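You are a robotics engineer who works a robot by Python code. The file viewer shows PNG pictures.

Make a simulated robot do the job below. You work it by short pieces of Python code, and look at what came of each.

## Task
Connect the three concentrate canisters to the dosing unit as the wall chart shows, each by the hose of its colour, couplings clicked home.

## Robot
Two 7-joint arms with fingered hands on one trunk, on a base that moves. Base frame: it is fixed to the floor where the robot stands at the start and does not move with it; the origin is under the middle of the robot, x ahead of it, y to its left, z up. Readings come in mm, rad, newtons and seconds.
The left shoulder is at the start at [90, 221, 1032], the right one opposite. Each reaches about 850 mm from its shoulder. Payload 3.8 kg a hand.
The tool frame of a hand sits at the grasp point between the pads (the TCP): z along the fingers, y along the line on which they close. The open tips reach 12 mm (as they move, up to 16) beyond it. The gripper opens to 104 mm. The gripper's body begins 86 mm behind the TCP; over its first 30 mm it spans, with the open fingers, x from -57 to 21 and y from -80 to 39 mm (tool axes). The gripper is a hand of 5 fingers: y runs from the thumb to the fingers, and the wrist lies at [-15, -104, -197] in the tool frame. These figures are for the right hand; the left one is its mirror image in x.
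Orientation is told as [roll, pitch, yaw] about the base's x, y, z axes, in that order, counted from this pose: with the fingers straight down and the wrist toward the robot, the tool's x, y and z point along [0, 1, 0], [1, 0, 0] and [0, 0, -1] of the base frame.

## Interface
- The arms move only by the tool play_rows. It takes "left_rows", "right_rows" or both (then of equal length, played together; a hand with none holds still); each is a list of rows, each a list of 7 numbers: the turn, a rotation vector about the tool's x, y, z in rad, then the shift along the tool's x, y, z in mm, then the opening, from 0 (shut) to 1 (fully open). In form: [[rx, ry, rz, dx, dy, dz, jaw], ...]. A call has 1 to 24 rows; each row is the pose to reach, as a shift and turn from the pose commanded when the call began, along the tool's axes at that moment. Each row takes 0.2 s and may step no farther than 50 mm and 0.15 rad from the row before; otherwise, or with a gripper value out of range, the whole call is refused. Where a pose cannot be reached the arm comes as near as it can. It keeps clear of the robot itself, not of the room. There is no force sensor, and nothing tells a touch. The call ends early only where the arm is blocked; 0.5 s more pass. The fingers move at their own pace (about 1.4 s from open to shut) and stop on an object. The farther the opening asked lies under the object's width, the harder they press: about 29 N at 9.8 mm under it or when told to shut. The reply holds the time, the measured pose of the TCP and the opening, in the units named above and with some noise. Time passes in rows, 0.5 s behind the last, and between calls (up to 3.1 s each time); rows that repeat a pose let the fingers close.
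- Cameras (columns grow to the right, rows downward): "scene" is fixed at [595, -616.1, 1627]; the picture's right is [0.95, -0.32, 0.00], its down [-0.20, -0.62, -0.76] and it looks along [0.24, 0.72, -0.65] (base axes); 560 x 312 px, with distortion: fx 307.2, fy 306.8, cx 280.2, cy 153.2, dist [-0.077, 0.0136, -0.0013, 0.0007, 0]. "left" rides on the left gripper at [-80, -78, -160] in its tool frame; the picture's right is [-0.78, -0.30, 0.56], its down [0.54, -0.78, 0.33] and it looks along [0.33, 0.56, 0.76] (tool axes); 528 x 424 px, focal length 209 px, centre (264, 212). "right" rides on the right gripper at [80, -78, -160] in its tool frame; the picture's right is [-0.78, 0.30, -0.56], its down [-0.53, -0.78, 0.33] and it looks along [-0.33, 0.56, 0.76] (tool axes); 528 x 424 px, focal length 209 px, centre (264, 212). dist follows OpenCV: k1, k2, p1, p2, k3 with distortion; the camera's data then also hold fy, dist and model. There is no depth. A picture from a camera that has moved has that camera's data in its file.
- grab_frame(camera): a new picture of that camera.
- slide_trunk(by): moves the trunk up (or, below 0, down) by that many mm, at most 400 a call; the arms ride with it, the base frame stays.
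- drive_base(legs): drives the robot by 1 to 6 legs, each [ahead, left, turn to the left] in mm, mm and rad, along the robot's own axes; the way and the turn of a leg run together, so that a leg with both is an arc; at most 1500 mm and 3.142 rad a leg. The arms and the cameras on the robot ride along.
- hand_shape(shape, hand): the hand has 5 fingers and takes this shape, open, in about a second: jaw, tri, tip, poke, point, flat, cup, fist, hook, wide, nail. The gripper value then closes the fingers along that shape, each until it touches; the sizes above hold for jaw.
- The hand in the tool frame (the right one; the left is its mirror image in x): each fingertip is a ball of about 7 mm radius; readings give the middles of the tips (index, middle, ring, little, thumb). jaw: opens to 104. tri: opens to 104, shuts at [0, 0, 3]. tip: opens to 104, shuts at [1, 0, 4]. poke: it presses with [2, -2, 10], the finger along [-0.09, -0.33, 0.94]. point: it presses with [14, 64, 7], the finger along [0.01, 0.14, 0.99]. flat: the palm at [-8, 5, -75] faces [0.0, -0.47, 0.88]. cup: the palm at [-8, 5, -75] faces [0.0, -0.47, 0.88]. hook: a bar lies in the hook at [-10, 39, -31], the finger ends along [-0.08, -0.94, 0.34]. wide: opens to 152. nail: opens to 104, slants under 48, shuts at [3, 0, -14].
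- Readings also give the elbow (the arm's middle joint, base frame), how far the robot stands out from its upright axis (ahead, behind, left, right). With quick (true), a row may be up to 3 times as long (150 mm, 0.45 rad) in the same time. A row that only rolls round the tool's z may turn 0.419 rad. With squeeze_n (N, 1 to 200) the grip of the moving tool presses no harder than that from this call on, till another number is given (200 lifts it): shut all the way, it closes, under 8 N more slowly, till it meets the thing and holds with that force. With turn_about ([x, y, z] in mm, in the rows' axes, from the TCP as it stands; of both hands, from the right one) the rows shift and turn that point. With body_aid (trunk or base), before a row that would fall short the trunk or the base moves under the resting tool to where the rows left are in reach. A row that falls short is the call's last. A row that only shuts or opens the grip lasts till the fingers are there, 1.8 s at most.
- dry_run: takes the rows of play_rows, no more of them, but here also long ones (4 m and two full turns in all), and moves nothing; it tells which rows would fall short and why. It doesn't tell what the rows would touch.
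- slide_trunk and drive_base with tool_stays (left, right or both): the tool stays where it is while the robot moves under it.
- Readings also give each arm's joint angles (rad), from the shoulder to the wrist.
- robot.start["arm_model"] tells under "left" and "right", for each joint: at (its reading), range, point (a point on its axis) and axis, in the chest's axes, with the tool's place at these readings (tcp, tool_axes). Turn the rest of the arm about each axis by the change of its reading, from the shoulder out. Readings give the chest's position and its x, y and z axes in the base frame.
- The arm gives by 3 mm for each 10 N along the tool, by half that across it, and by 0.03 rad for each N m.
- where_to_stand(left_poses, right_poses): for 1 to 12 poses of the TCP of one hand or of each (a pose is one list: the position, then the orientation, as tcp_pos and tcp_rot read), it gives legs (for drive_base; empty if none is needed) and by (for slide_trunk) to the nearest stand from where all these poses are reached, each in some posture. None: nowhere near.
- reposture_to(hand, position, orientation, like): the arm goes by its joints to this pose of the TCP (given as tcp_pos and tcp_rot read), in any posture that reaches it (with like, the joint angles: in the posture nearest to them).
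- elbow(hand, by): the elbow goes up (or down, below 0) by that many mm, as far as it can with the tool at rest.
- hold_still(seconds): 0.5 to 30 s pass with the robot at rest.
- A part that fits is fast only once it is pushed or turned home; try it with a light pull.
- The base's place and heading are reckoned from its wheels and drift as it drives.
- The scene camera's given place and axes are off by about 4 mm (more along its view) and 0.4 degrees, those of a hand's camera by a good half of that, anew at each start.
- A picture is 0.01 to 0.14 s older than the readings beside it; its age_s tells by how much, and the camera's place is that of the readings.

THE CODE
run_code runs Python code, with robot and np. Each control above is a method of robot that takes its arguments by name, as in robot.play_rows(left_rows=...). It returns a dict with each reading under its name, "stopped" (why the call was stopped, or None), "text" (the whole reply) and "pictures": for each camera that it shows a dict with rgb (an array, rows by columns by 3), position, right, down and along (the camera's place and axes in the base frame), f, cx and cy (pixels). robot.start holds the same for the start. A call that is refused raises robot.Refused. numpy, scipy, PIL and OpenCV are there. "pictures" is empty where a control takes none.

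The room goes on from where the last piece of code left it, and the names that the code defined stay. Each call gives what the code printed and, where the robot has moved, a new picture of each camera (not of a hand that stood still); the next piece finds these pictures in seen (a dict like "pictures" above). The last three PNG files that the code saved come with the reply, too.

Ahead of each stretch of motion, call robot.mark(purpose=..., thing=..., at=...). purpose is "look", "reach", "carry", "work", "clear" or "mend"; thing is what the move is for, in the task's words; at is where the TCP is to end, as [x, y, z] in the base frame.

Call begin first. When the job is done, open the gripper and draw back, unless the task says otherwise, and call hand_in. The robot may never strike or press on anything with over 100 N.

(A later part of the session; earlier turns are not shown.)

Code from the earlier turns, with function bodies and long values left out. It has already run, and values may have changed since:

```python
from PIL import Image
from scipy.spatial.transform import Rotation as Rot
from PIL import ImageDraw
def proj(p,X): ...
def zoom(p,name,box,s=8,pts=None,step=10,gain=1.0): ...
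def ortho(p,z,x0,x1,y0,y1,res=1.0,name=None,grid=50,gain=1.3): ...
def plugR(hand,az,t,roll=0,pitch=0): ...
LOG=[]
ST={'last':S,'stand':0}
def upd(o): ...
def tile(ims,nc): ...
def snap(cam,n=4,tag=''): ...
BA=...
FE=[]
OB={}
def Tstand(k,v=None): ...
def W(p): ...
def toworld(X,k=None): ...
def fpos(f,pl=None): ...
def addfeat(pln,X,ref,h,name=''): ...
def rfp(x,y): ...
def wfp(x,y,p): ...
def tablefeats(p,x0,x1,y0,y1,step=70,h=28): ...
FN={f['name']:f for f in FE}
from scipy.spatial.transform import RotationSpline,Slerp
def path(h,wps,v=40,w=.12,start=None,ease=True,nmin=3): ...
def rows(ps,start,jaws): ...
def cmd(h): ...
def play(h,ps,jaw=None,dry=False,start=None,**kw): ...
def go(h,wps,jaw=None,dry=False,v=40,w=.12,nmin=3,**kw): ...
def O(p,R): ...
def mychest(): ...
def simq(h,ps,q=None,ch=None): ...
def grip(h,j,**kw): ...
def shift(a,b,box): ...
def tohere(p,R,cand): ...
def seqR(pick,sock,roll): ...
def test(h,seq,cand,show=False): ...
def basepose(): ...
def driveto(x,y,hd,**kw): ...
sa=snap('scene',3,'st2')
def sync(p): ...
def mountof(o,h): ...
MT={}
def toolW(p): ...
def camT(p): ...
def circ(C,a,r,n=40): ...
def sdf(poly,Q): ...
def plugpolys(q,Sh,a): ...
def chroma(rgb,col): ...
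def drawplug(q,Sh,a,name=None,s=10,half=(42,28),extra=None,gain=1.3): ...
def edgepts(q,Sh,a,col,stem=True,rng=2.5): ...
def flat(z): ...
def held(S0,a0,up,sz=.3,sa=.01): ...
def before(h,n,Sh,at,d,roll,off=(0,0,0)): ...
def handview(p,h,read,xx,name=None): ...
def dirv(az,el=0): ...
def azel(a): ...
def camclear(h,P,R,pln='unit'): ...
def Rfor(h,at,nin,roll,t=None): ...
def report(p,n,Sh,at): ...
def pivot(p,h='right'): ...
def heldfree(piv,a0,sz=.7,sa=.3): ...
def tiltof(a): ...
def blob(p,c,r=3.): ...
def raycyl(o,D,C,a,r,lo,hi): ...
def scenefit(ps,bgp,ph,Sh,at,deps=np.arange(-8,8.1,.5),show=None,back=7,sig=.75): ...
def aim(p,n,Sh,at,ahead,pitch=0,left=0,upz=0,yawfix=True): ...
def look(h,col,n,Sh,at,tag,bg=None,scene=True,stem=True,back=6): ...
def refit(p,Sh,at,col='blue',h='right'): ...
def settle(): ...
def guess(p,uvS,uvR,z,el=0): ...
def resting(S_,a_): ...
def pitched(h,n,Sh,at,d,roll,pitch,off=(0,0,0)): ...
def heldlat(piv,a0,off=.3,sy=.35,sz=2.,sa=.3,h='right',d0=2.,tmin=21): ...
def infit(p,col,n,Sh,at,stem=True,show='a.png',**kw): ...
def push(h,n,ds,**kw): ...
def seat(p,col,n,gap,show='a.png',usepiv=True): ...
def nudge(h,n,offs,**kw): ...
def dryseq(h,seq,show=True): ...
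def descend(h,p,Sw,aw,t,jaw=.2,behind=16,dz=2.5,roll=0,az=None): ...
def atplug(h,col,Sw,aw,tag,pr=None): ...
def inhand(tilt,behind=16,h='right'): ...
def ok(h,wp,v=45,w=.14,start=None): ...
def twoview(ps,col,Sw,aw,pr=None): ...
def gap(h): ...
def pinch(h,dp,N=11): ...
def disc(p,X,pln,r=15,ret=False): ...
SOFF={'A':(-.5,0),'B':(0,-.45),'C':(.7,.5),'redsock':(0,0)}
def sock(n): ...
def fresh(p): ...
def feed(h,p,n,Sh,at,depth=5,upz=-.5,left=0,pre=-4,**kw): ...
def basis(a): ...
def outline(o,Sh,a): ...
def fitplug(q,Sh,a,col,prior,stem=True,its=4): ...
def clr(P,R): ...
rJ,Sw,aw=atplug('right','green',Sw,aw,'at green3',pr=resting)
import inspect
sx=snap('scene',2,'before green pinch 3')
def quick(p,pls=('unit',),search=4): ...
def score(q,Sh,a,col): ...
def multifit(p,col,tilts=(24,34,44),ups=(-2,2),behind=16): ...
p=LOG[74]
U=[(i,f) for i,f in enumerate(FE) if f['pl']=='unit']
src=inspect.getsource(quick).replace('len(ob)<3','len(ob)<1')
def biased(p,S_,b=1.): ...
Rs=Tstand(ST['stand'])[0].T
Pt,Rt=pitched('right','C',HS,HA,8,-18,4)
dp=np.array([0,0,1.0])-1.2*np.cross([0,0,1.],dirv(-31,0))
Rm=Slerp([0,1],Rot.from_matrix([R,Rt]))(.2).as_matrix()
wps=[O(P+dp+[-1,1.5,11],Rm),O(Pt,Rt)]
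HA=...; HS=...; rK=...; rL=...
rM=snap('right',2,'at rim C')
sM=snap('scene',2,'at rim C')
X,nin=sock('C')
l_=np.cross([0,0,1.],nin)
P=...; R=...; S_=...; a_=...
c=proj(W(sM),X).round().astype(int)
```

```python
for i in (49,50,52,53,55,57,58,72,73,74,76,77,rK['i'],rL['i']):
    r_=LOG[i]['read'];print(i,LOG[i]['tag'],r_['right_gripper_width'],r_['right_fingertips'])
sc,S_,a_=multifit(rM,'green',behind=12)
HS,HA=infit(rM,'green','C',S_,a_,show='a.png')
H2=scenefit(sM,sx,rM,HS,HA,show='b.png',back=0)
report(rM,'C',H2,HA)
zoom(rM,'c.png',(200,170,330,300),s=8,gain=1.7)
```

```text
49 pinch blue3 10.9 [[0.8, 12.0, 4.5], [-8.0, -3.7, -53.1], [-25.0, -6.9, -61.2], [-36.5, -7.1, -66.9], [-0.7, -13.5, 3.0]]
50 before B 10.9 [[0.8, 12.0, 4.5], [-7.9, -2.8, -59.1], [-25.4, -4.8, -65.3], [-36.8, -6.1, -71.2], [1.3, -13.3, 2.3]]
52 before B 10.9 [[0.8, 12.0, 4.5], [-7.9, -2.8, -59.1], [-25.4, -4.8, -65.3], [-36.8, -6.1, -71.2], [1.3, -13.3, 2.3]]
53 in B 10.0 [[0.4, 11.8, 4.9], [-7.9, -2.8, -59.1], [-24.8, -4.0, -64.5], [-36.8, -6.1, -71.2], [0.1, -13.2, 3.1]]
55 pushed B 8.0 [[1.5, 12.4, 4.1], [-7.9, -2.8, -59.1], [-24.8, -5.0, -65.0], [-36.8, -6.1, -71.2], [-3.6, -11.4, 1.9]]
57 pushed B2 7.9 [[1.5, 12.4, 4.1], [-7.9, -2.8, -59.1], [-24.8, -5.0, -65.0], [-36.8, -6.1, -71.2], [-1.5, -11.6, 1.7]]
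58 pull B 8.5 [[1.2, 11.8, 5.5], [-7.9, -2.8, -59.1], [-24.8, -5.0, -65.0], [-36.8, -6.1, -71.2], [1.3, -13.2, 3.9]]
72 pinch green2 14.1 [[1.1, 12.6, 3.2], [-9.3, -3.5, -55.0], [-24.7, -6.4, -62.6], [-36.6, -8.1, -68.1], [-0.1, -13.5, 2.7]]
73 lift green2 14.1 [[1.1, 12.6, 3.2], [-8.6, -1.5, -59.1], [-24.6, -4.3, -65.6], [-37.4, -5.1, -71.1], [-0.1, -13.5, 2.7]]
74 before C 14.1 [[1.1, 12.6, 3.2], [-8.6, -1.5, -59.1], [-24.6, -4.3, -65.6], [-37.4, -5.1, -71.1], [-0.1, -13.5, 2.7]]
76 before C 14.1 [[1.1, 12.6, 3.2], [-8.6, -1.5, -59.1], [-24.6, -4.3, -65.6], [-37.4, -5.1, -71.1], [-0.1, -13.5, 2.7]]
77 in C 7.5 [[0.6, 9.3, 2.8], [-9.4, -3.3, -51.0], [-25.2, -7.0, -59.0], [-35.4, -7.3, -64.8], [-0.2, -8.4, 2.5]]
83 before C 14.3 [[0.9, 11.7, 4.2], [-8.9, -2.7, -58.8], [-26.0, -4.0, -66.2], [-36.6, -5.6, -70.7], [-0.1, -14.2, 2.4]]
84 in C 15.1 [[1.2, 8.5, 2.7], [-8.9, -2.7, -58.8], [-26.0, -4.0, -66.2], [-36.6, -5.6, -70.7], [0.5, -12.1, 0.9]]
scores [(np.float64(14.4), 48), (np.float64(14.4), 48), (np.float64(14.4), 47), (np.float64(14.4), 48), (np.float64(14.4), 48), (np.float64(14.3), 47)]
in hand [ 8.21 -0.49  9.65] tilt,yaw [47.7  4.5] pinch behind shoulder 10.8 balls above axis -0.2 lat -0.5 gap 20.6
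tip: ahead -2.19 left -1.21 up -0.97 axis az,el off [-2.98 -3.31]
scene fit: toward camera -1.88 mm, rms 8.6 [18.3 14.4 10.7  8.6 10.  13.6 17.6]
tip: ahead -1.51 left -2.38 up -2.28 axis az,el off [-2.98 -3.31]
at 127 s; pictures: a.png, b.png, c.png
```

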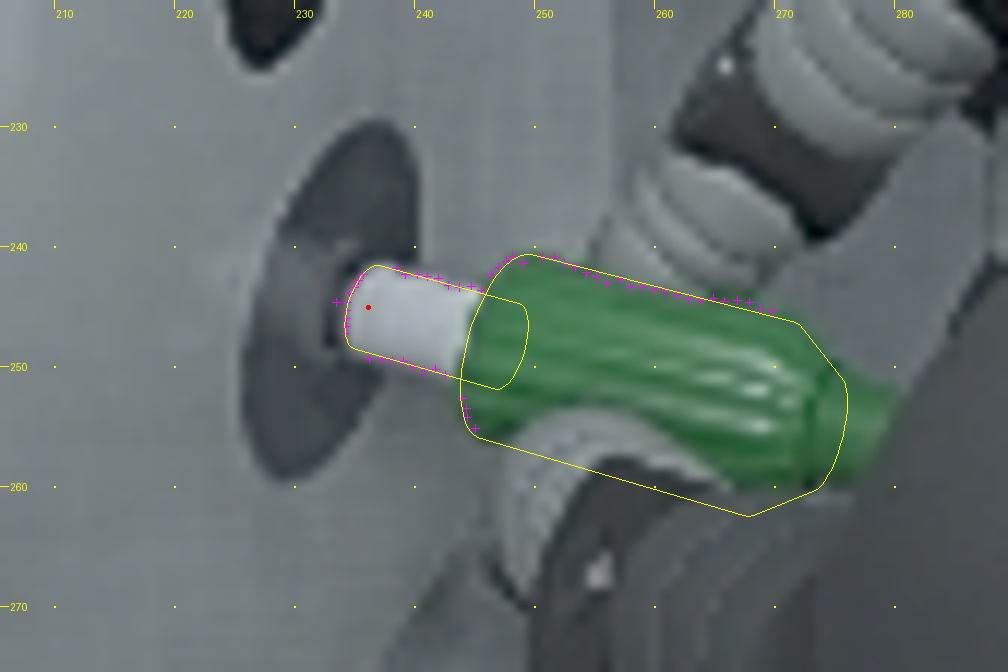

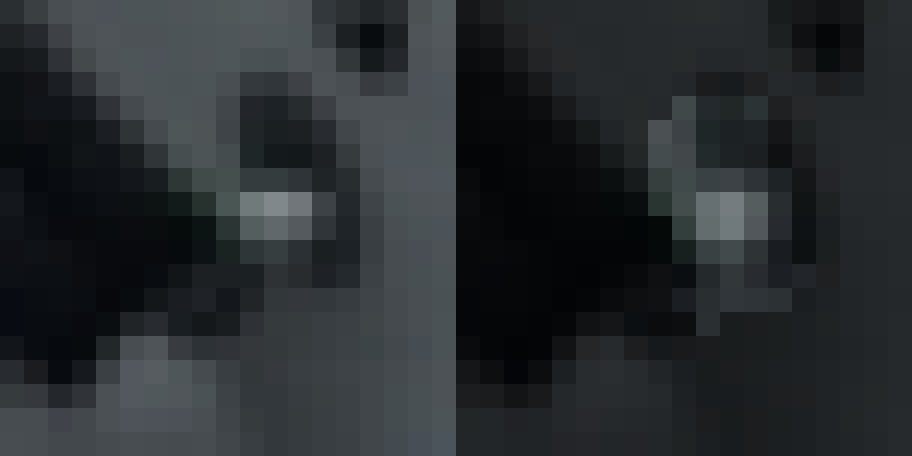

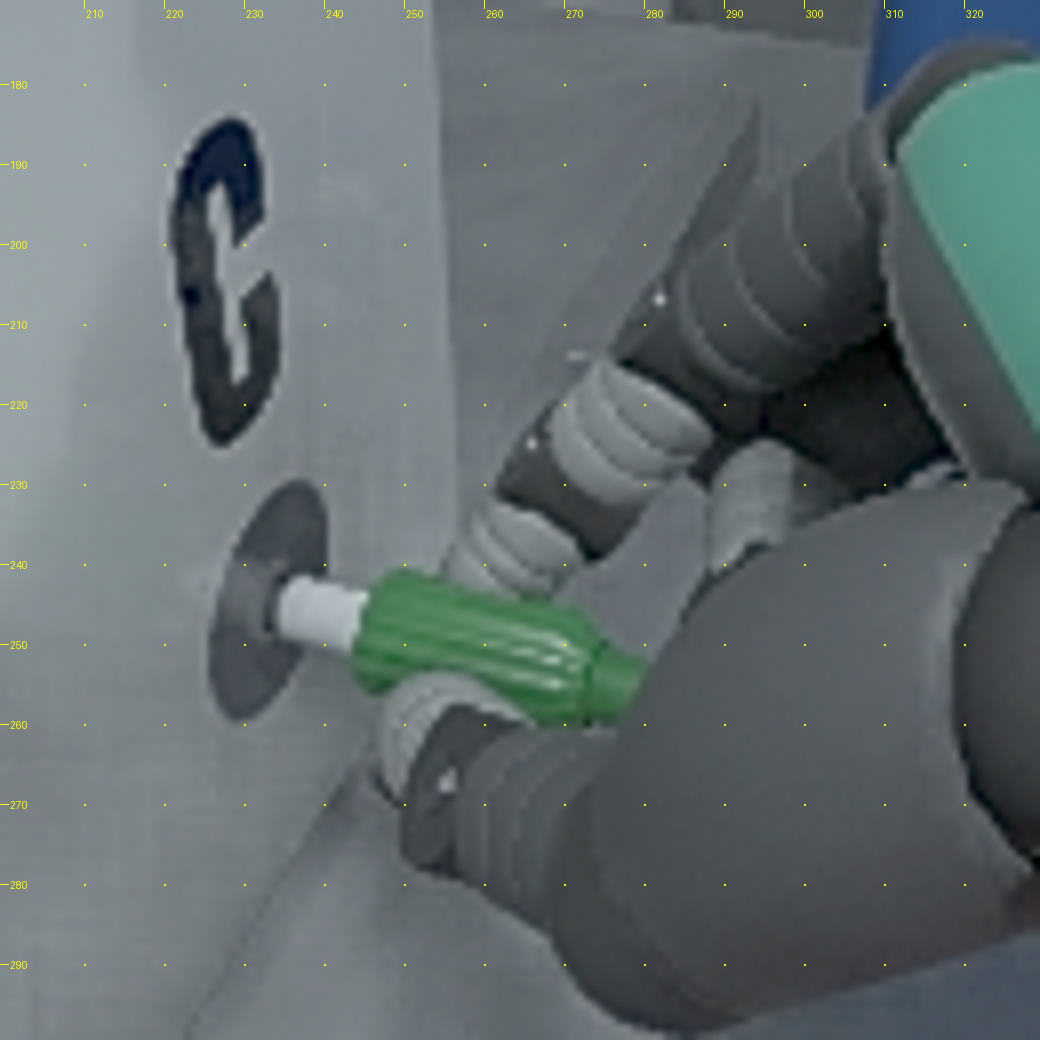

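```python
sM=snap('scene',10,'at rim C');print(rL['read']['time_s'],rM['read']['time_s'],rK['read']['time_s'])
for bk in (0,-2,3):
    H2=scenefit(sM,sx,rM,HS,HA,show=None,back=bk);report(rM,'C',H2,HA)
print('B')
for ih,isn in ((50,51),(53,54)):
    p=LOG[ih]
    if ih==53: S_,a_=seat(p,'blue','B',8,show=None)
    else: _,S_,a_=multifit(p,'blue')
    report(p,'B',S_,a_)
    for bk in (0,7):
        H3=scenefit(LOG[isn],sa,p,S_,a_,back=bk);report(p,'B',H3,a_)
def crop(p,X,n=10,s=22):
    c=proj(W(p),X);c0=c.round().astype(int);im=p['rgb'][c0[1]-n:c0[1]+n+1,c0[0]-n:c0[0]+n+1]
    im=Image.fromarray((255*(im/255.)**(1/1.3)*1.3).clip(0,255).astype(np.uint8)).resize(((2*n+1)*s,)*2,Image.BICUBIC);d=ImageDraw.Draw(im)
    for k in (0,5,10,15,20):
        u=(proj(W(p),X-k*sock('C')[1])-c0+n+.5)*s;d.ellipse([u[0]-2,u[1]-2,u[0]+2,u[1]+2],fill=(255,0,255))
    return np.array(im)
Image.fromarray(tile([crop(sM,sock('C')[0]),crop(sx,sock('C')[0]),crop(LOG[54],sock('B')[0]),crop(LOG[51],sock('B')[0])],2)).save('a.png')
```

```text
126.8 126.8 124.5
scene fit: toward camera -1.86 mm, rms 8.8 [18.5 14.6 10.9  8.8 10.  13.6 17.6]
tip: ahead -1.52 left -2.36 up -2.26 axis az,el off [-2.98 -3.31]
scene fit: toward camera -1.90 mm, rms 8.3 [18.8 14.6 10.5  8.3  9.8 13.8 18.1]
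tip: ahead -1.51 left -2.39 up -2.29 axis az,el off [-2.98 -3.31]
scene fit: toward camera -1.85 mm, rms 9.2 [17.9 14.3 11.1  9.2 10.2 13.4 17. ]
tip: ahead -1.52 left -2.36 up -2.26 axis az,el off [-2.98 -3.31]
B
scores [(np.float64(21.3), 30), (np.float64(21.3), 30), (np.float64(21.3), 30), (np.float64(21.3), 30), (np.float64(21.3), 30), (np.float64(21.3), 30)]
tip: ahead -6.48 left -1.26 up 2.87 axis az,el off [-0.92 10.96]
scene fit: toward camera 1.69 mm, rms 4.3 [11.   8.4  6.1  4.3  5.2  7.5 10.4]
tip: ahead -7.07 left -0.61 up 4.31 axis az,el off [-0.92 10.96]
scene fit: toward camera 1.66 mm, rms 5.2 [10.2  8.2  6.4  5.2  5.8  7.6  9.9]
tip: ahead -7.06 left -0.62 up 4.29 axis az,el off [-0.92 10.96]
gap to face 10.50, left -0.24 up -0.17 axis off [0.74 1.02] pinch: ahead -26.5 left -0.2 up -1.7
tip: ahead 2.49 left -0.07 up 0.06 axis az,el off [0.74 1.02]
scene fit: toward camera 1.26 mm, rms 6.5 [14.5 10.8  7.1  6.5  9.4 13.1 16.6]
tip: ahead 2.24 left 0.42 up 1.19 axis az,el off [0.74 1.02]
scene fit: toward camera 1.38 mm, rms 8.9 [14.9 12.2  9.5  8.9 10.6 13.3 16.4]
tip: ahead 2.22 left 0.46 up 1.31 axis az,el off [0.74 1.02]
at 127 s; pictures: a.png
```

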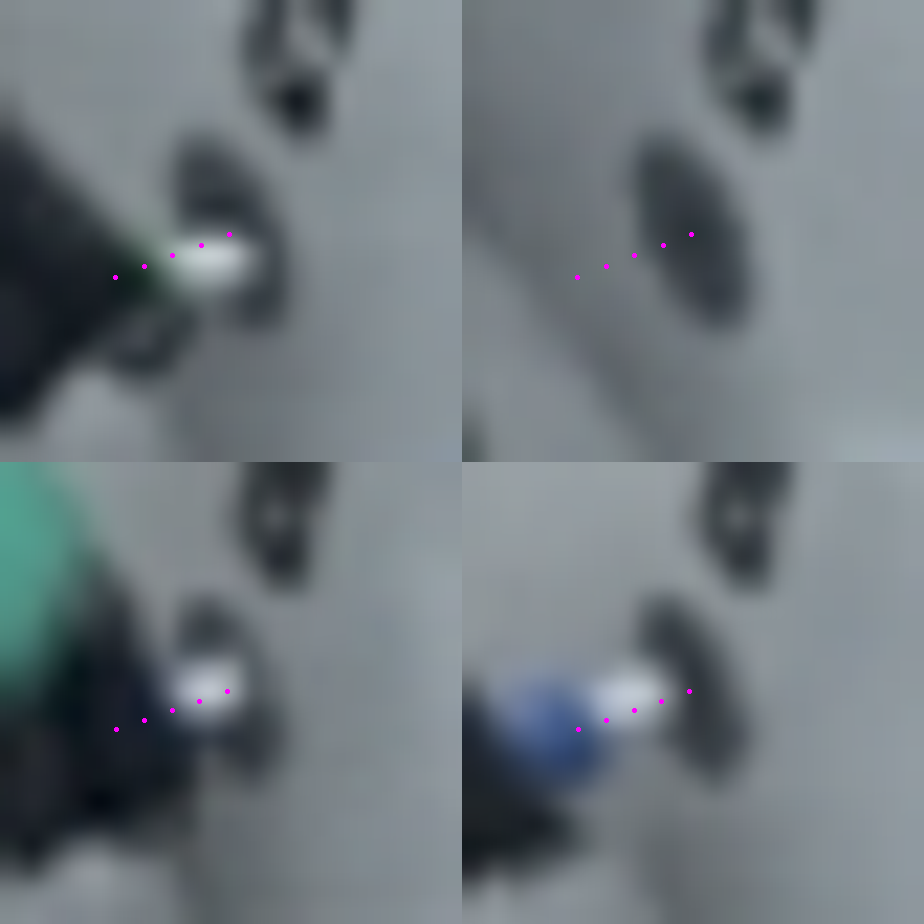

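```python
import io,contextlib
q=W(rM);P,R=toolW(rM);X,nin=sock('C')
for el in (3,-1,-5,-9,-13,-17):
    a0=dirv(3.8+el*.9,el)
    pr=lambda A,b:[((A+13*b-X)@nin)/.2,(b[2]-np.sin(np.radians(el)))/.005]
    S_,a_,E=fitplug(q,X-a0*13+[0,0,-4.6]-4.4*l_,a0,'green',pr,its=5)
    d=S_+13*a_-X;pv=P+R@pivot(rM)-S_;al=pv@a_;dd=R.T@(pv-al*a_);at=R.T@a_;up=np.cross(at,[0,1,0.]);up*=-np.sign(up[2])
    print(el,'score %.1f'%score(q,S_,a_,'green'),'tip left %.1f up %.1f'%(d@l_,d[2]),azel(a_)-azel(nin),'behind %.1f balls above %.1f lat %.1f'%(-al,dd@up,dd[1]),np.round(tiltof(at),1))
    scenefit(sM,sx,rM,R.T@(S_-P),at,back=0,deps=np.arange(-2,6.1,.5))
```

```text
3 score 14.4 tip left -3.6 up -3.8 [3.77 2.98] behind 12.4 balls above 6.8 lat -3.8 [39.6  0. ]
scene fit: toward camera 2.76 mm, rms 7.3 [16.2 12.5  8.6  7.3 10.  14.2 18.1]
-1 score 14.7 tip left -4.1 up -4.3 [-0.03 -1.02] behind 13.0 balls above 5.1 lat -3.0 [44.6  2.4]
scene fit: toward camera 3.15 mm, rms 7.1 [17.5 13.6  9.4  7.1  9.1 13.2 17.6]
-5 score 14.7 tip left -4.8 up -5.2 [-3.43 -4.97] behind 13.6 balls above 4.0 lat -2.5 [49.4  4.4]
scene fit: toward camera 3.99 mm, rms 6.9 [17.  12.8  9.1  6.9  8.9 13.6]
-9 score 14.4 tip left -5.1 up -5.5 [-8.02 -8.98] behind 14.0 balls above 1.9 lat -1.3 [54.7  7.4]
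scene fit: toward camera 3.93 mm, rms 6.5 [16.4 12.7  8.7  6.5  8.8 12.9]
-13 score 13.8 tip left -5.6 up -5.8 [-12.51 -13.  ] behind 14.3 balls above -0.1 lat -0.3 [60.1 10.1]
scene fit: toward camera 4.19 mm, rms 6.6 [15.8 12.   8.7  6.6  7.1 10. ]
-17 score 13.5 tip left -6.0 up -6.2 [-17.04 -17.  ] behind 14.4 balls above -2.2 lat 0.6 [65.6 12.6]
scene fit: toward camera 4.65 mm, rms 7.5 [15.7 12.8  9.5  7.5  8.3]
at 127 s; pictures: none, as the robot has not moved
```

```python
def both(ph,ps,bg,n,col,S0,a0,bias=1.3,w=.75):
    h=ph['cam'];piv=pivot(ph,h);q=camT(ph);out=[]
    for da in (-8,0,8):
        a1=Rot.from_euler('y',np.radians(da)).apply(a0);S1=piv+Rot.from_euler('y',np.radians(da)).apply(S0-piv)
        S_,a_,E=fitplug(q,S1,a1,col,heldlat(piv,a0,sa=.12),its=4);out.append((score(q,S_,a_,col),S_,a_))
    sc,S_,a_=max(out,key=lambda o:o[0]);S_,a_=infit(ph,col,n,S_,a_,show=None,sa=.12)
    H2=scenefit(ps,bg,ph,S_,a_,deps=np.arange(-6,7.1,1.),back=0);H2=biased(ph,H2,-bias);H=S_+w*(H2-S_);report(ph,n,H,a_);return sc,H,a_
robot.mark(purpose='mend',thing='green hose coupling into socket C',at=[float(x) for x in cmd('right')[0]])
nudge('right','C',[(-3,0,0),(-5,1.5,1.6),(-5.5,2.8,3.0)])
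rN=snap('right',1,'before C');sN=snap('scene',1,'before C');BA['noise'][rN['i']]=BA['noise'][rM['i']].copy();quick(rN)
sc,H1,A1=both(rN,sN,sx,'C','green',HS,HA)
print(sc,gap('right'))
if sc>9 and gap('right')>18.5:
    feed('right',rN,'C',H1,A1,depth=3.5,upz=0,pre=-2)
    rP=snap('right',2,'in C');quick(rP);seat(rP,'green','C',10.5)
drawplug(camT(rN),H1,A1,'b.png',s=10,extra=np.array([proj(W(rN),sock('C')[0])]),gain=1.6);print(ST['last']['right_fingertips'])
```

```text
right at [1052.3 -114.3  853. ] err [-1.16 -1.49 -0.57] rot err mrad [ 6.58 -3.65  1.9 ] w 14.3 elbow [702.3, -177.6, 1149.2]
give along -1.3 left -1.4 up -0.6 [1.2, 10.4, 2.4] [2.4, -11.8, 1.5] chest [291.1, 132.7, 1167.3] t 127.9
quick 4 med px 0.05 [-0.09 -0.05  0.83 -0.9   0.26  0.6 ]
in hand [ 8.44  0.38 11.44] tilt,yaw [43.1  4.1] pinch behind shoulder 11.4 balls above axis 2.4 lat -0.3 gap 22.2
tip: ahead -4.96 left 0.58 up 1.17 axis az,el off [-1.21  0.95]
scene fit: toward camera -0.04 mm, rms 8.1 [24.7 20.7 13.4  8.1 14.  21.8 26.1]
tip: ahead -4.61 left -0.05 up 0.47 axis az,el off [-1.21  0.95]
15.119735770116032 22.200000000000003
right at [1060.5 -113.8  852.6] err [-1.1  -0.4  -0.54] rot err mrad [-2.42  1.9  -0.7 ] w 14.2 elbow [706.7, -174.9, 1148.2]
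quick 4 med px 0.08 [ 0.05  0.49 -1.4  -0.89  0.85  0.07]
gap to face 11.31, left 0.53 up 0.41 axis off [-2.96 -2.02] pinch: ahead -22.8 left 1.8 up 1.8
[[1.2, 10.4, 2.4], [-8.9, -2.7, -58.8], [-26.0, -4.0, -66.2], [-36.6, -5.6, -70.7], [0.3, -12.9, 2.2]]
at 130 s; pictures: scene, a.png, b.png
```

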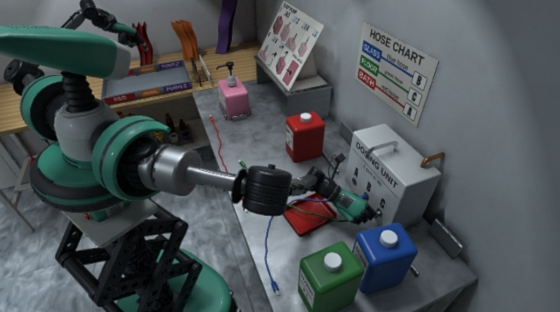

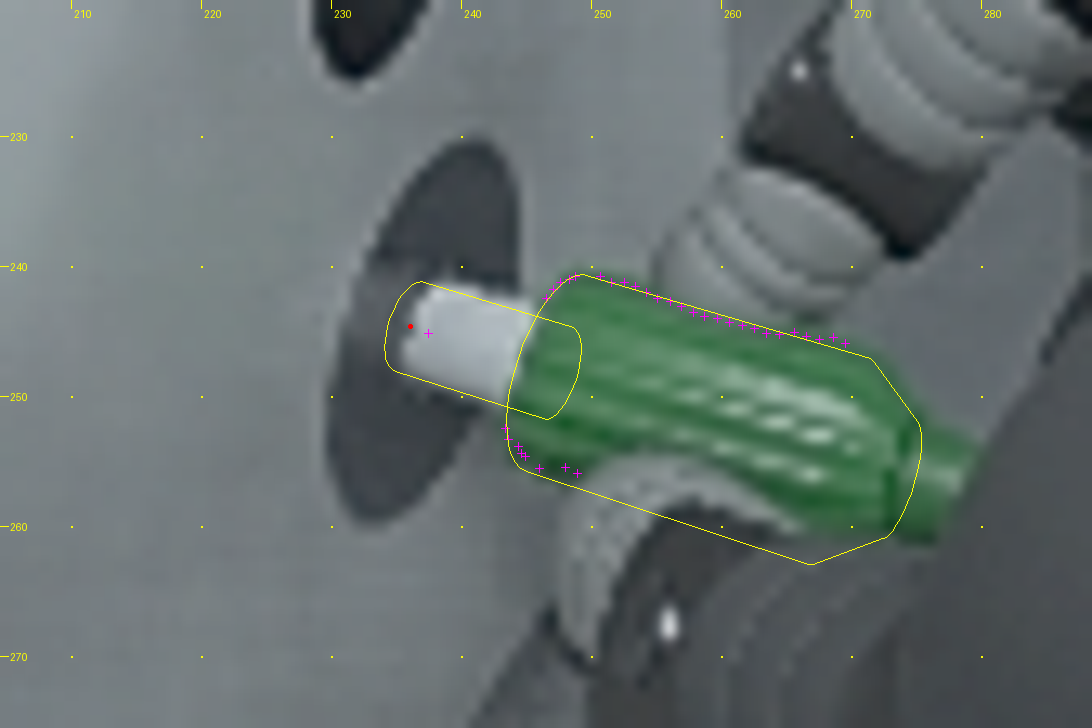

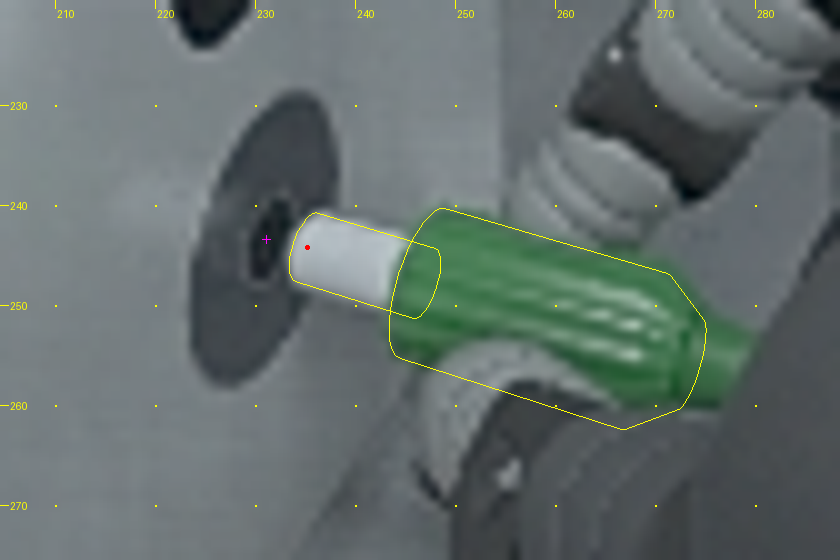

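```python
rP=snap('right',4,'in C');quick(rP);sP=snap('scene',6,'in C')
S_,a_=seat(rP,'green','C',11);report(rP,'C',S_,a_)
H2=scenefit(sP,sx,rP,S_,a_,back=0);report(rP,'C',biased(rP,H2,-1.3),a_)
Image.fromarray(tile([crop(sP,sock('C')[0]),crop(LOG[54],sock('B')[0])],2)).save('b.png')
```

```text
quick 4 med px 0.09 [ 0.05  0.48 -1.4  -0.91  0.85  0.05]
gap to face 11.58, left 0.59 up 0.52 axis off [-3.27 -2.48] pinch: ahead -22.8 left 1.8 up 1.8
tip: ahead 1.38 left -0.15 up -0.04 axis az,el off [-3.27 -2.48]
scene fit: toward camera 0.63 mm, rms 5.2 [17.1 12.8  8.2  5.2  7.2 11.7 16.3]
tip: ahead 1.61 left -0.57 up -0.52 axis az,el off [-3.27 -2.48]
at 130 s; pictures: a.png, b.png
```

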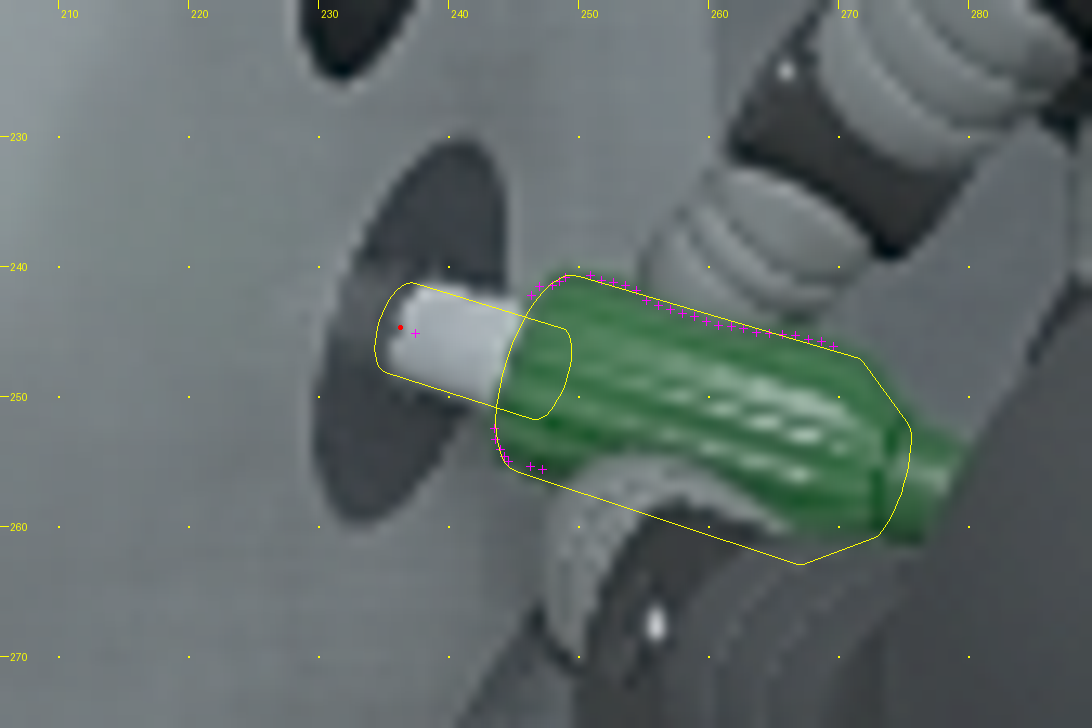

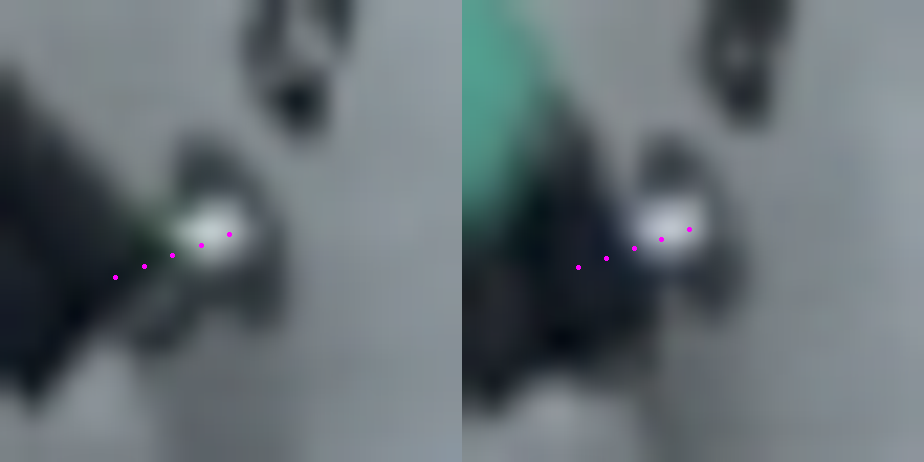

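```python
X,nin=sock('C');robot.mark(purpose='work',thing='green hose coupling into socket C',at=[float(x) for x in cmd('right')[0]+15*Rs@nin])
nudge('right','C',[(.3,-.5,-.4),(1.5,-.8,-.7),(4.5,-.7,-.9),(7.5,-.3,-.9),(10.5,.2,-.9),(12.5,.7,-.9)],squeeze_n=22)
rQ=snap('right',2,'pushed C');quick(rQ)
for g in (3,7): seat(rQ,'green','C',g,show='a.png' if g==3 else 'b.png')
```

```text
right at [1068.5 -112.7  853.1] err [-5.51 -0.92  0.86] rot err mrad [-2.68  3.79 -7.32] w 9.3 elbow [709.9, -167.1, 1145.2]
give along -5.6 left -0.5 up 0.9 [1.0, 10.0, 2.9] [-0.9, -11.0, 1.8] chest [289.0, 132.4, 1167.9] t 131.2
quick 4 med px 0.04 [-0.41 -0.27 -0.24 -0.09  0.2   0.44]
gap to face 4.65, left -0.24 up 0.13 axis off [ 2.49 -1.33] pinch: ahead -15.4 left 0.3 up 2.3
gap to face 4.65, left -0.24 up 0.14 axis off [ 2.51 -1.43] pinch: ahead -15.4 left 0.3 up 2.3
at 131 s; pictures: scene, right, a.png, b.png
```

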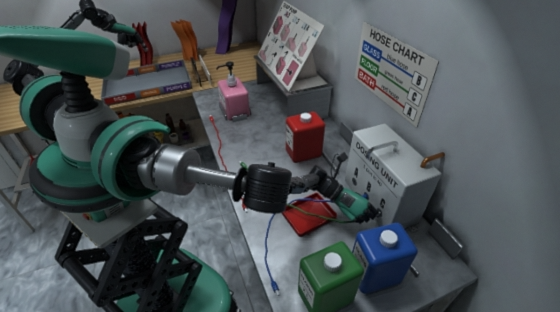

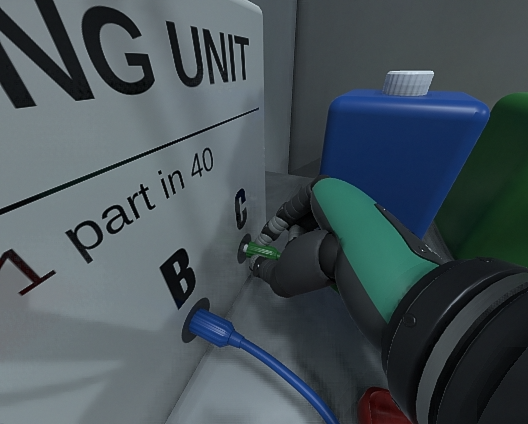

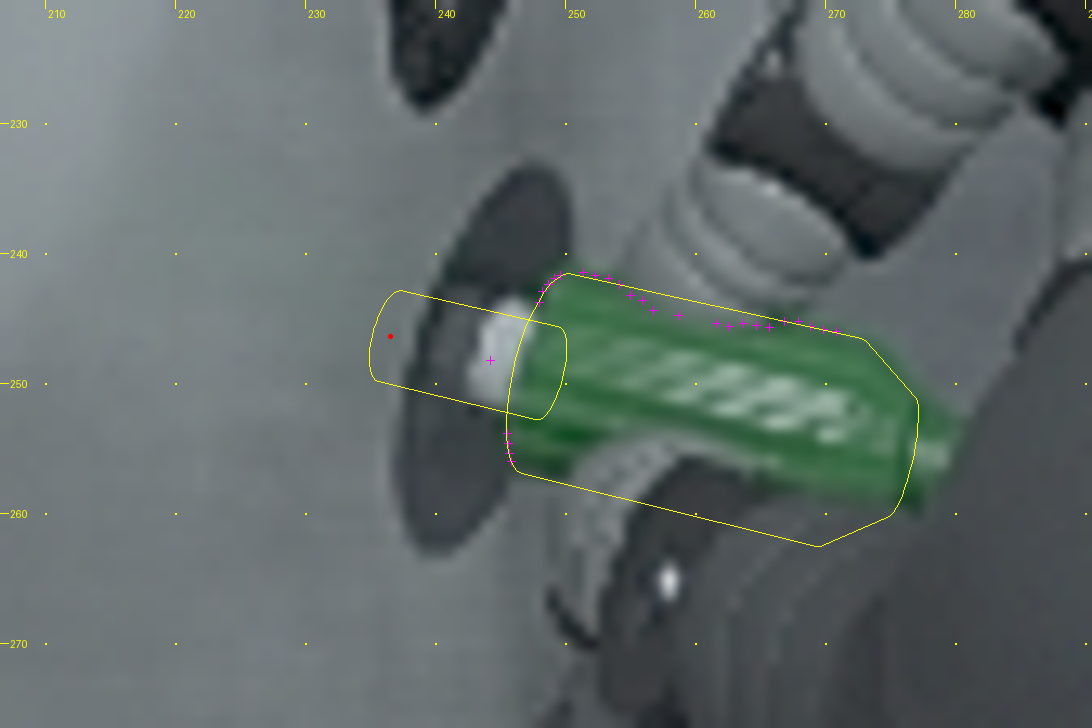

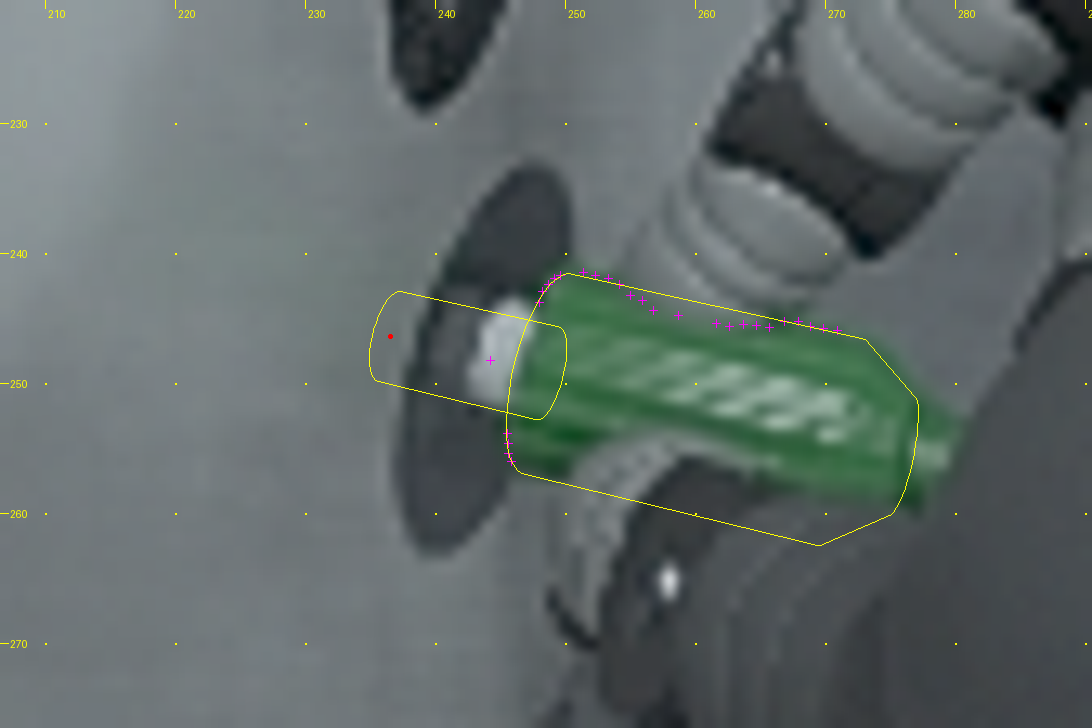

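```python
nudge('right','C',[(.8,1,-.8),(2.8,1.7,-1.3),(5,2.1,-1.5)])
rQ=snap('right',2,'pushed C2');quick(rQ)
for g in (0,3): seat(rQ,'green','C',g,show='a.png' if g==0 else None)
```

```text
right at [1072.9 -111.8  852.6] err [-5.94 -2.48  1.86] rot err mrad [-4.39  1.63 -9.7 ] w 9.2 elbow [710.8, -162.8, 1143.6]
give along -6.1 left -2.0 up 1.9 [1.0, 10.0, 2.9] [-0.9, -11.0, 1.8] chest [288.5, 132.3, 1167.9] t 132.2
quick 4 med px 0.06 [ 0.33  0.34 -0.35 -0.98  0.77  0.41]
gap to face -0.31, left 0.09 up -0.04 axis off [-1.47  2.04] pinch: ahead -11.2 left 1.5 up 2.1
gap to face -0.36, left -0.01 up -0.01 axis off [-1.94  2.68] pinch: ahead -11.2 left 1.5 up 2.1
at 132 s; pictures: scene, right, a.png
```

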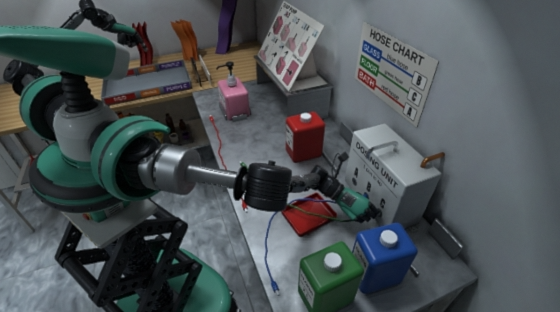

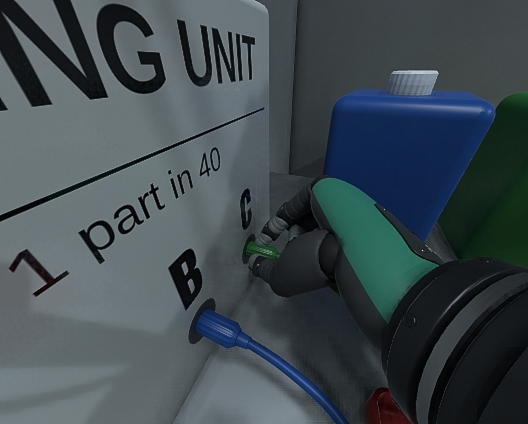

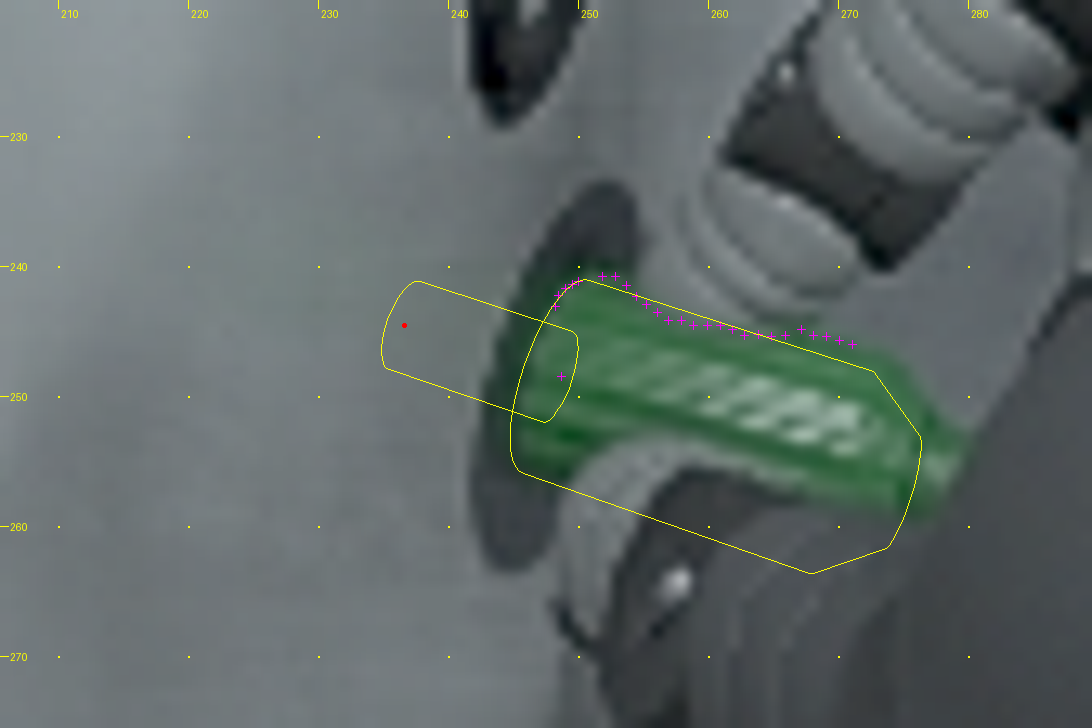

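```python
robot.mark(purpose='work',thing='green hose coupling in socket C (light pull)',at=[float(x) for x in cmd('right')[0]-10*Rs@nin])
nudge('right','C',[(-4,-1,.7),(-8,-2,1.4),(-10.3,-2.3,1.6)])
rQ=snap('right',2,'pull C');quick(rQ)
seat(rQ,'green','C',0)
```

```text
right at [1069.5 -112.5  852.9] err [ 0.76 -0.13  0.56] rot err mrad [-2.01 -0.92 -2.77] w 8.6 elbow [710.3, -170.2, 1146.5]
give along 0.7 left -0.2 up 0.6 [1.0, 10.0, 2.9] [1.1, -10.8, 2.0] chest [292.1, 131.6, 1167.9] t 133.0
quick 4 med px 0.08 [-0.57  0.28 -0.6  -0.93  0.56  0.6 ]
gap to face 0.23, left -0.26 up 0.10 axis off [-3.55 -2.59] pinch: ahead -12.2 left 1.4 up 2.3
at 133 s; pictures: scene, a.png
```

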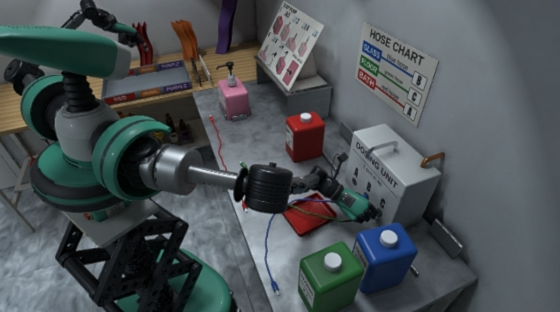

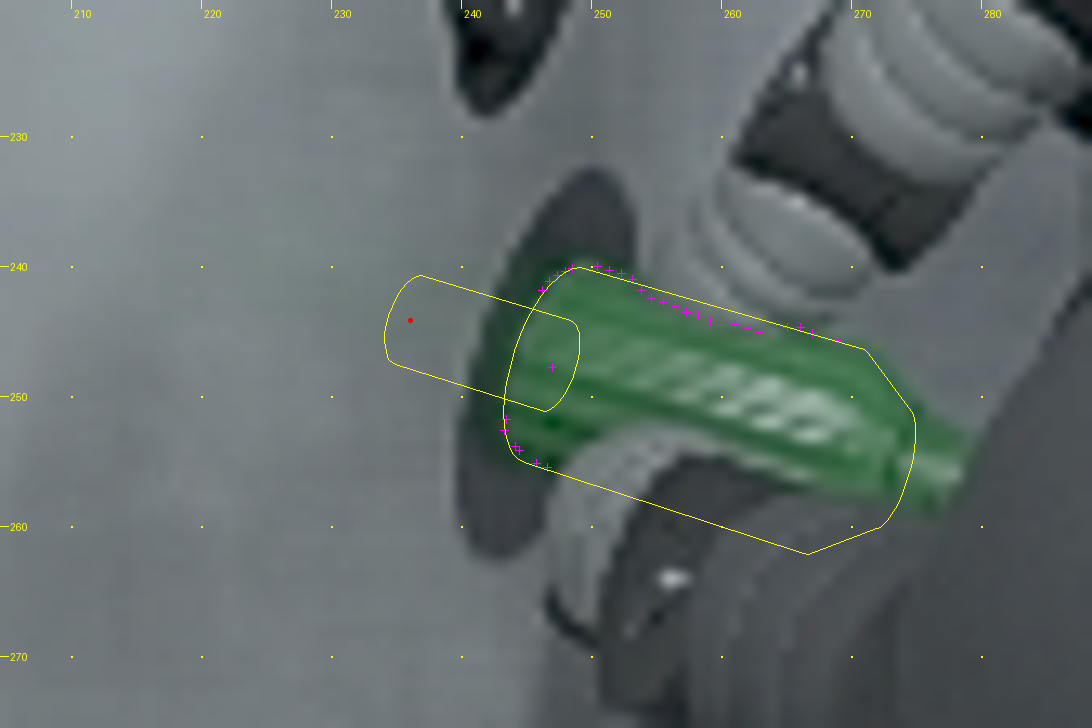

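```python
sQ=snap('scene',4,'C done')
ortho(W(sQ),808,620,1100,-350,750,res=1.0,name='a.png',grid=50)
zoom(LOG[62],'b.png',(0,0,528,424),s=2,step=50,gain=1.3,pts=[proj(W(LOG[62]),[684,75,808])])
print(LOG[62]['read']['right_tcp_pos'],LOG[62]['read']['right_joint angles'],LOG[64]['read']['right_tcp_pos'],LOG[64]['read']['right_joint angles'])
```

```text
[704.8, 19.0, 851.5] [1.901, 1.087, -2.292, 1.88, -1.119, 1.737, 1.487] [705.1, 13.7, 812.1] [1.705, 1.114, -2.173, 1.777, -1.148, 1.676, 1.485]
at 133 s; pictures: a.png, b.png
```

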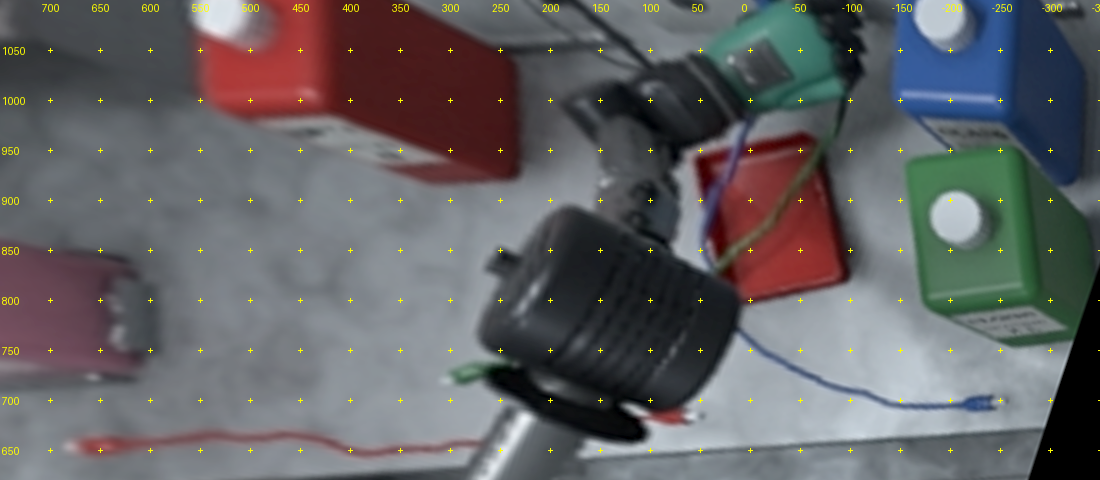

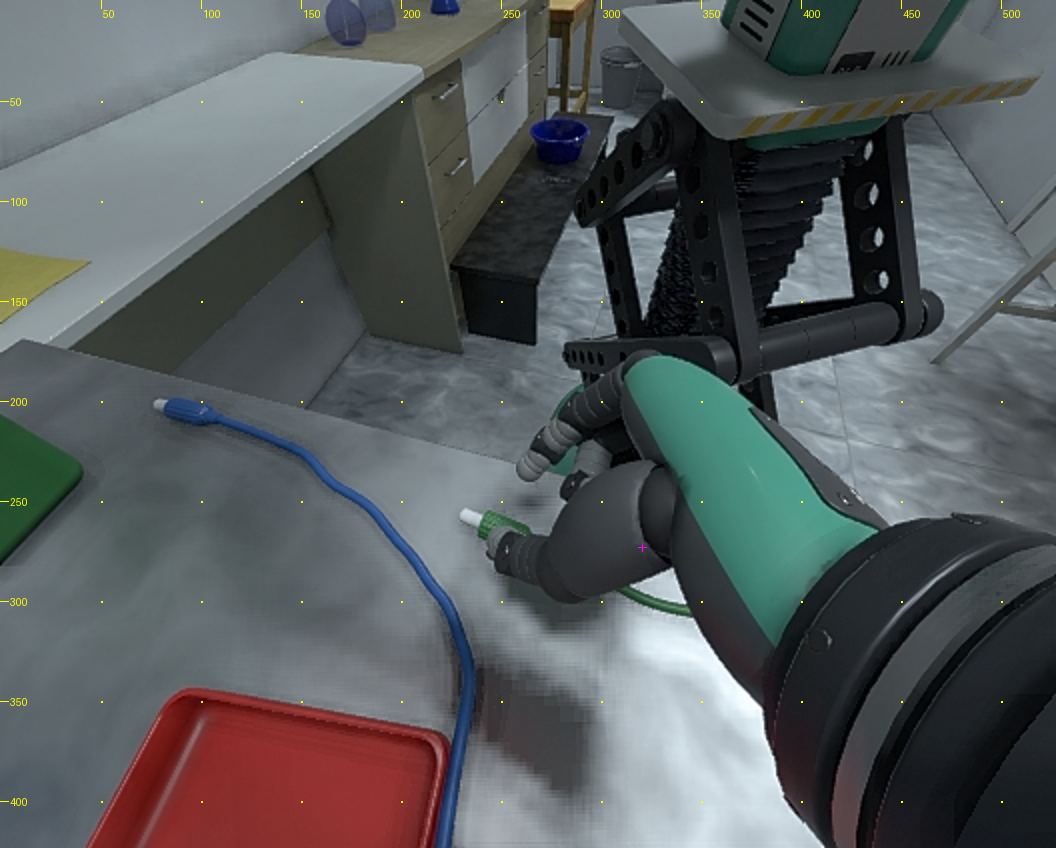

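```python
P,R=toolW(rQ);X,nin=sock('C');sync(rQ)
Rh=plugR('right',-91,38,0);Ph=np.array([684.,80,845])
def mixR(A,B,t): return Slerp([0,1],Rot.from_matrix([A,B]))(t).as_matrix()
wpw=[(P-nin*14+[0,0,22],R),(P-nin*75+[0,20,70],mixR(R,Rh,.12)),(np.array([820.,-10,935]),mixR(R,Rh,.6)),(Ph+[18,0,35],mixR(R,Rh,.97)),(Ph,Rh)]
wps=[O(*w) for w in wpw]
ok('right',wps)
for p_,R_ in path('right',wps,45,.14,start=cmd('right')):
    pw,Rw=toworld(p_,R_);print(pw.round(),clr(pw,Rw))
```

```text
16 right hand would fall short: row 7, 8 (row 7: joint 3, 6 at its end (1 is at the shoulder); short by 23.0 mm and 0.087 rad; another posture of the arm reaches the last pose; with body_aid the robot lo
Traceback (most recent call last):
  File "code90", line 8, in <module>
    pw,Rw=toworld(p_,R_);print(pw.round(),clr(pw,Rw))
          ~~~~~~~^^^^^^^
  File "code11", line 35, in toworld
    R,t=Tstand(ST['stand'] if k is None else k);return R@np.array(X)+t
        ~~~~~~^^^^^^^^^^^^^^^^^^^^^^^^^^^^^^^^^
  File "code11", line 19, in Tstand
    v=BA['stand'].get(k,np.zeros(3)) if v is None else v
      ~~~~~~~~~~~~~~~^^^^^^^^^^^^^^^
TypeError: unhashable type: 'numpy.ndarray'
at 133 s; pictures: scene
```

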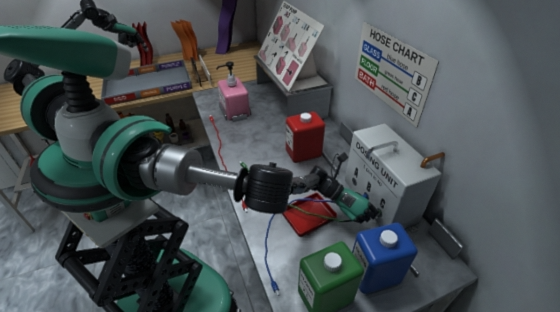

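```python
def Ww(p,R): Rs_,ts=Tstand(ST['stand']);return Rs_@p+ts,Rs_@R
for r1,r2 in ((-2,12),(5,18),(10,24)):
    wpw=[(P-nin*14+[0,0,22],R),(P-nin*75+[0,15,65],plugR('right',-10,40,r1)),(np.array([820.,-10,915]),plugR('right',-52,38,r2)),(Ph+[18,0,32],plugR('right',-87,38,4)),(Ph,Rh)]
    wps=[O(*w) for w in wpw]
    if ok('right',wps): break
for p_,R_ in path('right',wps,45,.14,start=cmd('right')):
    pw,Rw=Ww(p_,R_);print(pw.round(),clr(pw,Rw))
HS,HA=inhand(32)
for roll in (10,0,-10,-18):
    Pt,Rt=pitched('right','A',HS,HA,8,roll,3);print(roll,Pt,clr(Pt,Rt),robot.where_to_stand.__doc__ if 0 else '')
    ok('right',[O(P-nin*75+[0,15,65],plugR('right',-10,40,0)),O(Pt-nin*60+[0,0,30],Rt),O(Pt,Rt)])
```

```text
17 every row is in reach
[1056. -123.  872.] (array([ 984.,    6., 1018.]), 68.6, 56.5)
[1030. -120.  900.] (array([ 970.,    2., 1055.]), 83.6, 62.9)
[1015. -117.  912.] (array([ 968.,   -4., 1079.]), 85.2, 62.0)
[1000. -113.  918.] (array([ 967.,  -11., 1094.]), 87.5, 64.3)
[ 982. -108.  919.] (array([ 959.,  -18., 1103.]), 95.0, 71.0)
[957. -98. 918.] (array([ 944.,  -19., 1109.]), 110.4, 86.3)
[927. -81. 918.] (array([ 921.,  -12., 1112.]), 133.1, 110.1)
[894. -60. 917.] (array([ 892.,    3., 1114.]), 160.5, 140.3)
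[860. -37. 916.] (array([ 863.,   22., 1114.]), 188.1, 172.8)
[830. -16. 915.] (array([ 838.,   41., 1114.]), 211.8, 202.2)
[803.   3. 914.] (array([ 819.,   59., 1112.]), 229.9, 226.3)
[779.  25. 910.] (array([ 803.,   79., 1108.]), 244.4, 248.9)
[755.  49. 903.] (array([ 790.,  100., 1100.]), 256.3, 269.5)
[731.  69. 894.] (array([ 779.,  117., 1089.]), 266.1, 286.1)
[705.  80. 879.] (array([ 771.,  122., 1070.]), 273.3, 294.4)
[689.  80. 857.] (array([ 769.,  118., 1043.]), 275.8, 294.1)
[684.  80. 845.] (array([ 769.,  116., 1030.]), 276.5, 293.7)
10 [1032.31   23.57  853.41] (array([1000.,   72., 1052.]), 48.3, 103.4) 
10 every row is in reach
0 [1032.24   24.42  853.62] (array([ 999.,  106., 1040.]), 47.7, 137.2) 
10 every row is in reach
-10 [1032.18   25.29  853.69] (array([ 997.,  139., 1023.]), 46.8, 169.3) 
10 every row is in reach
-18 [1032.13   25.99  853.63] (array([ 997.,  162., 1005.]), 45.8, 194.1) 
10 every row is in reach
at 133 s; pictures: scene
```

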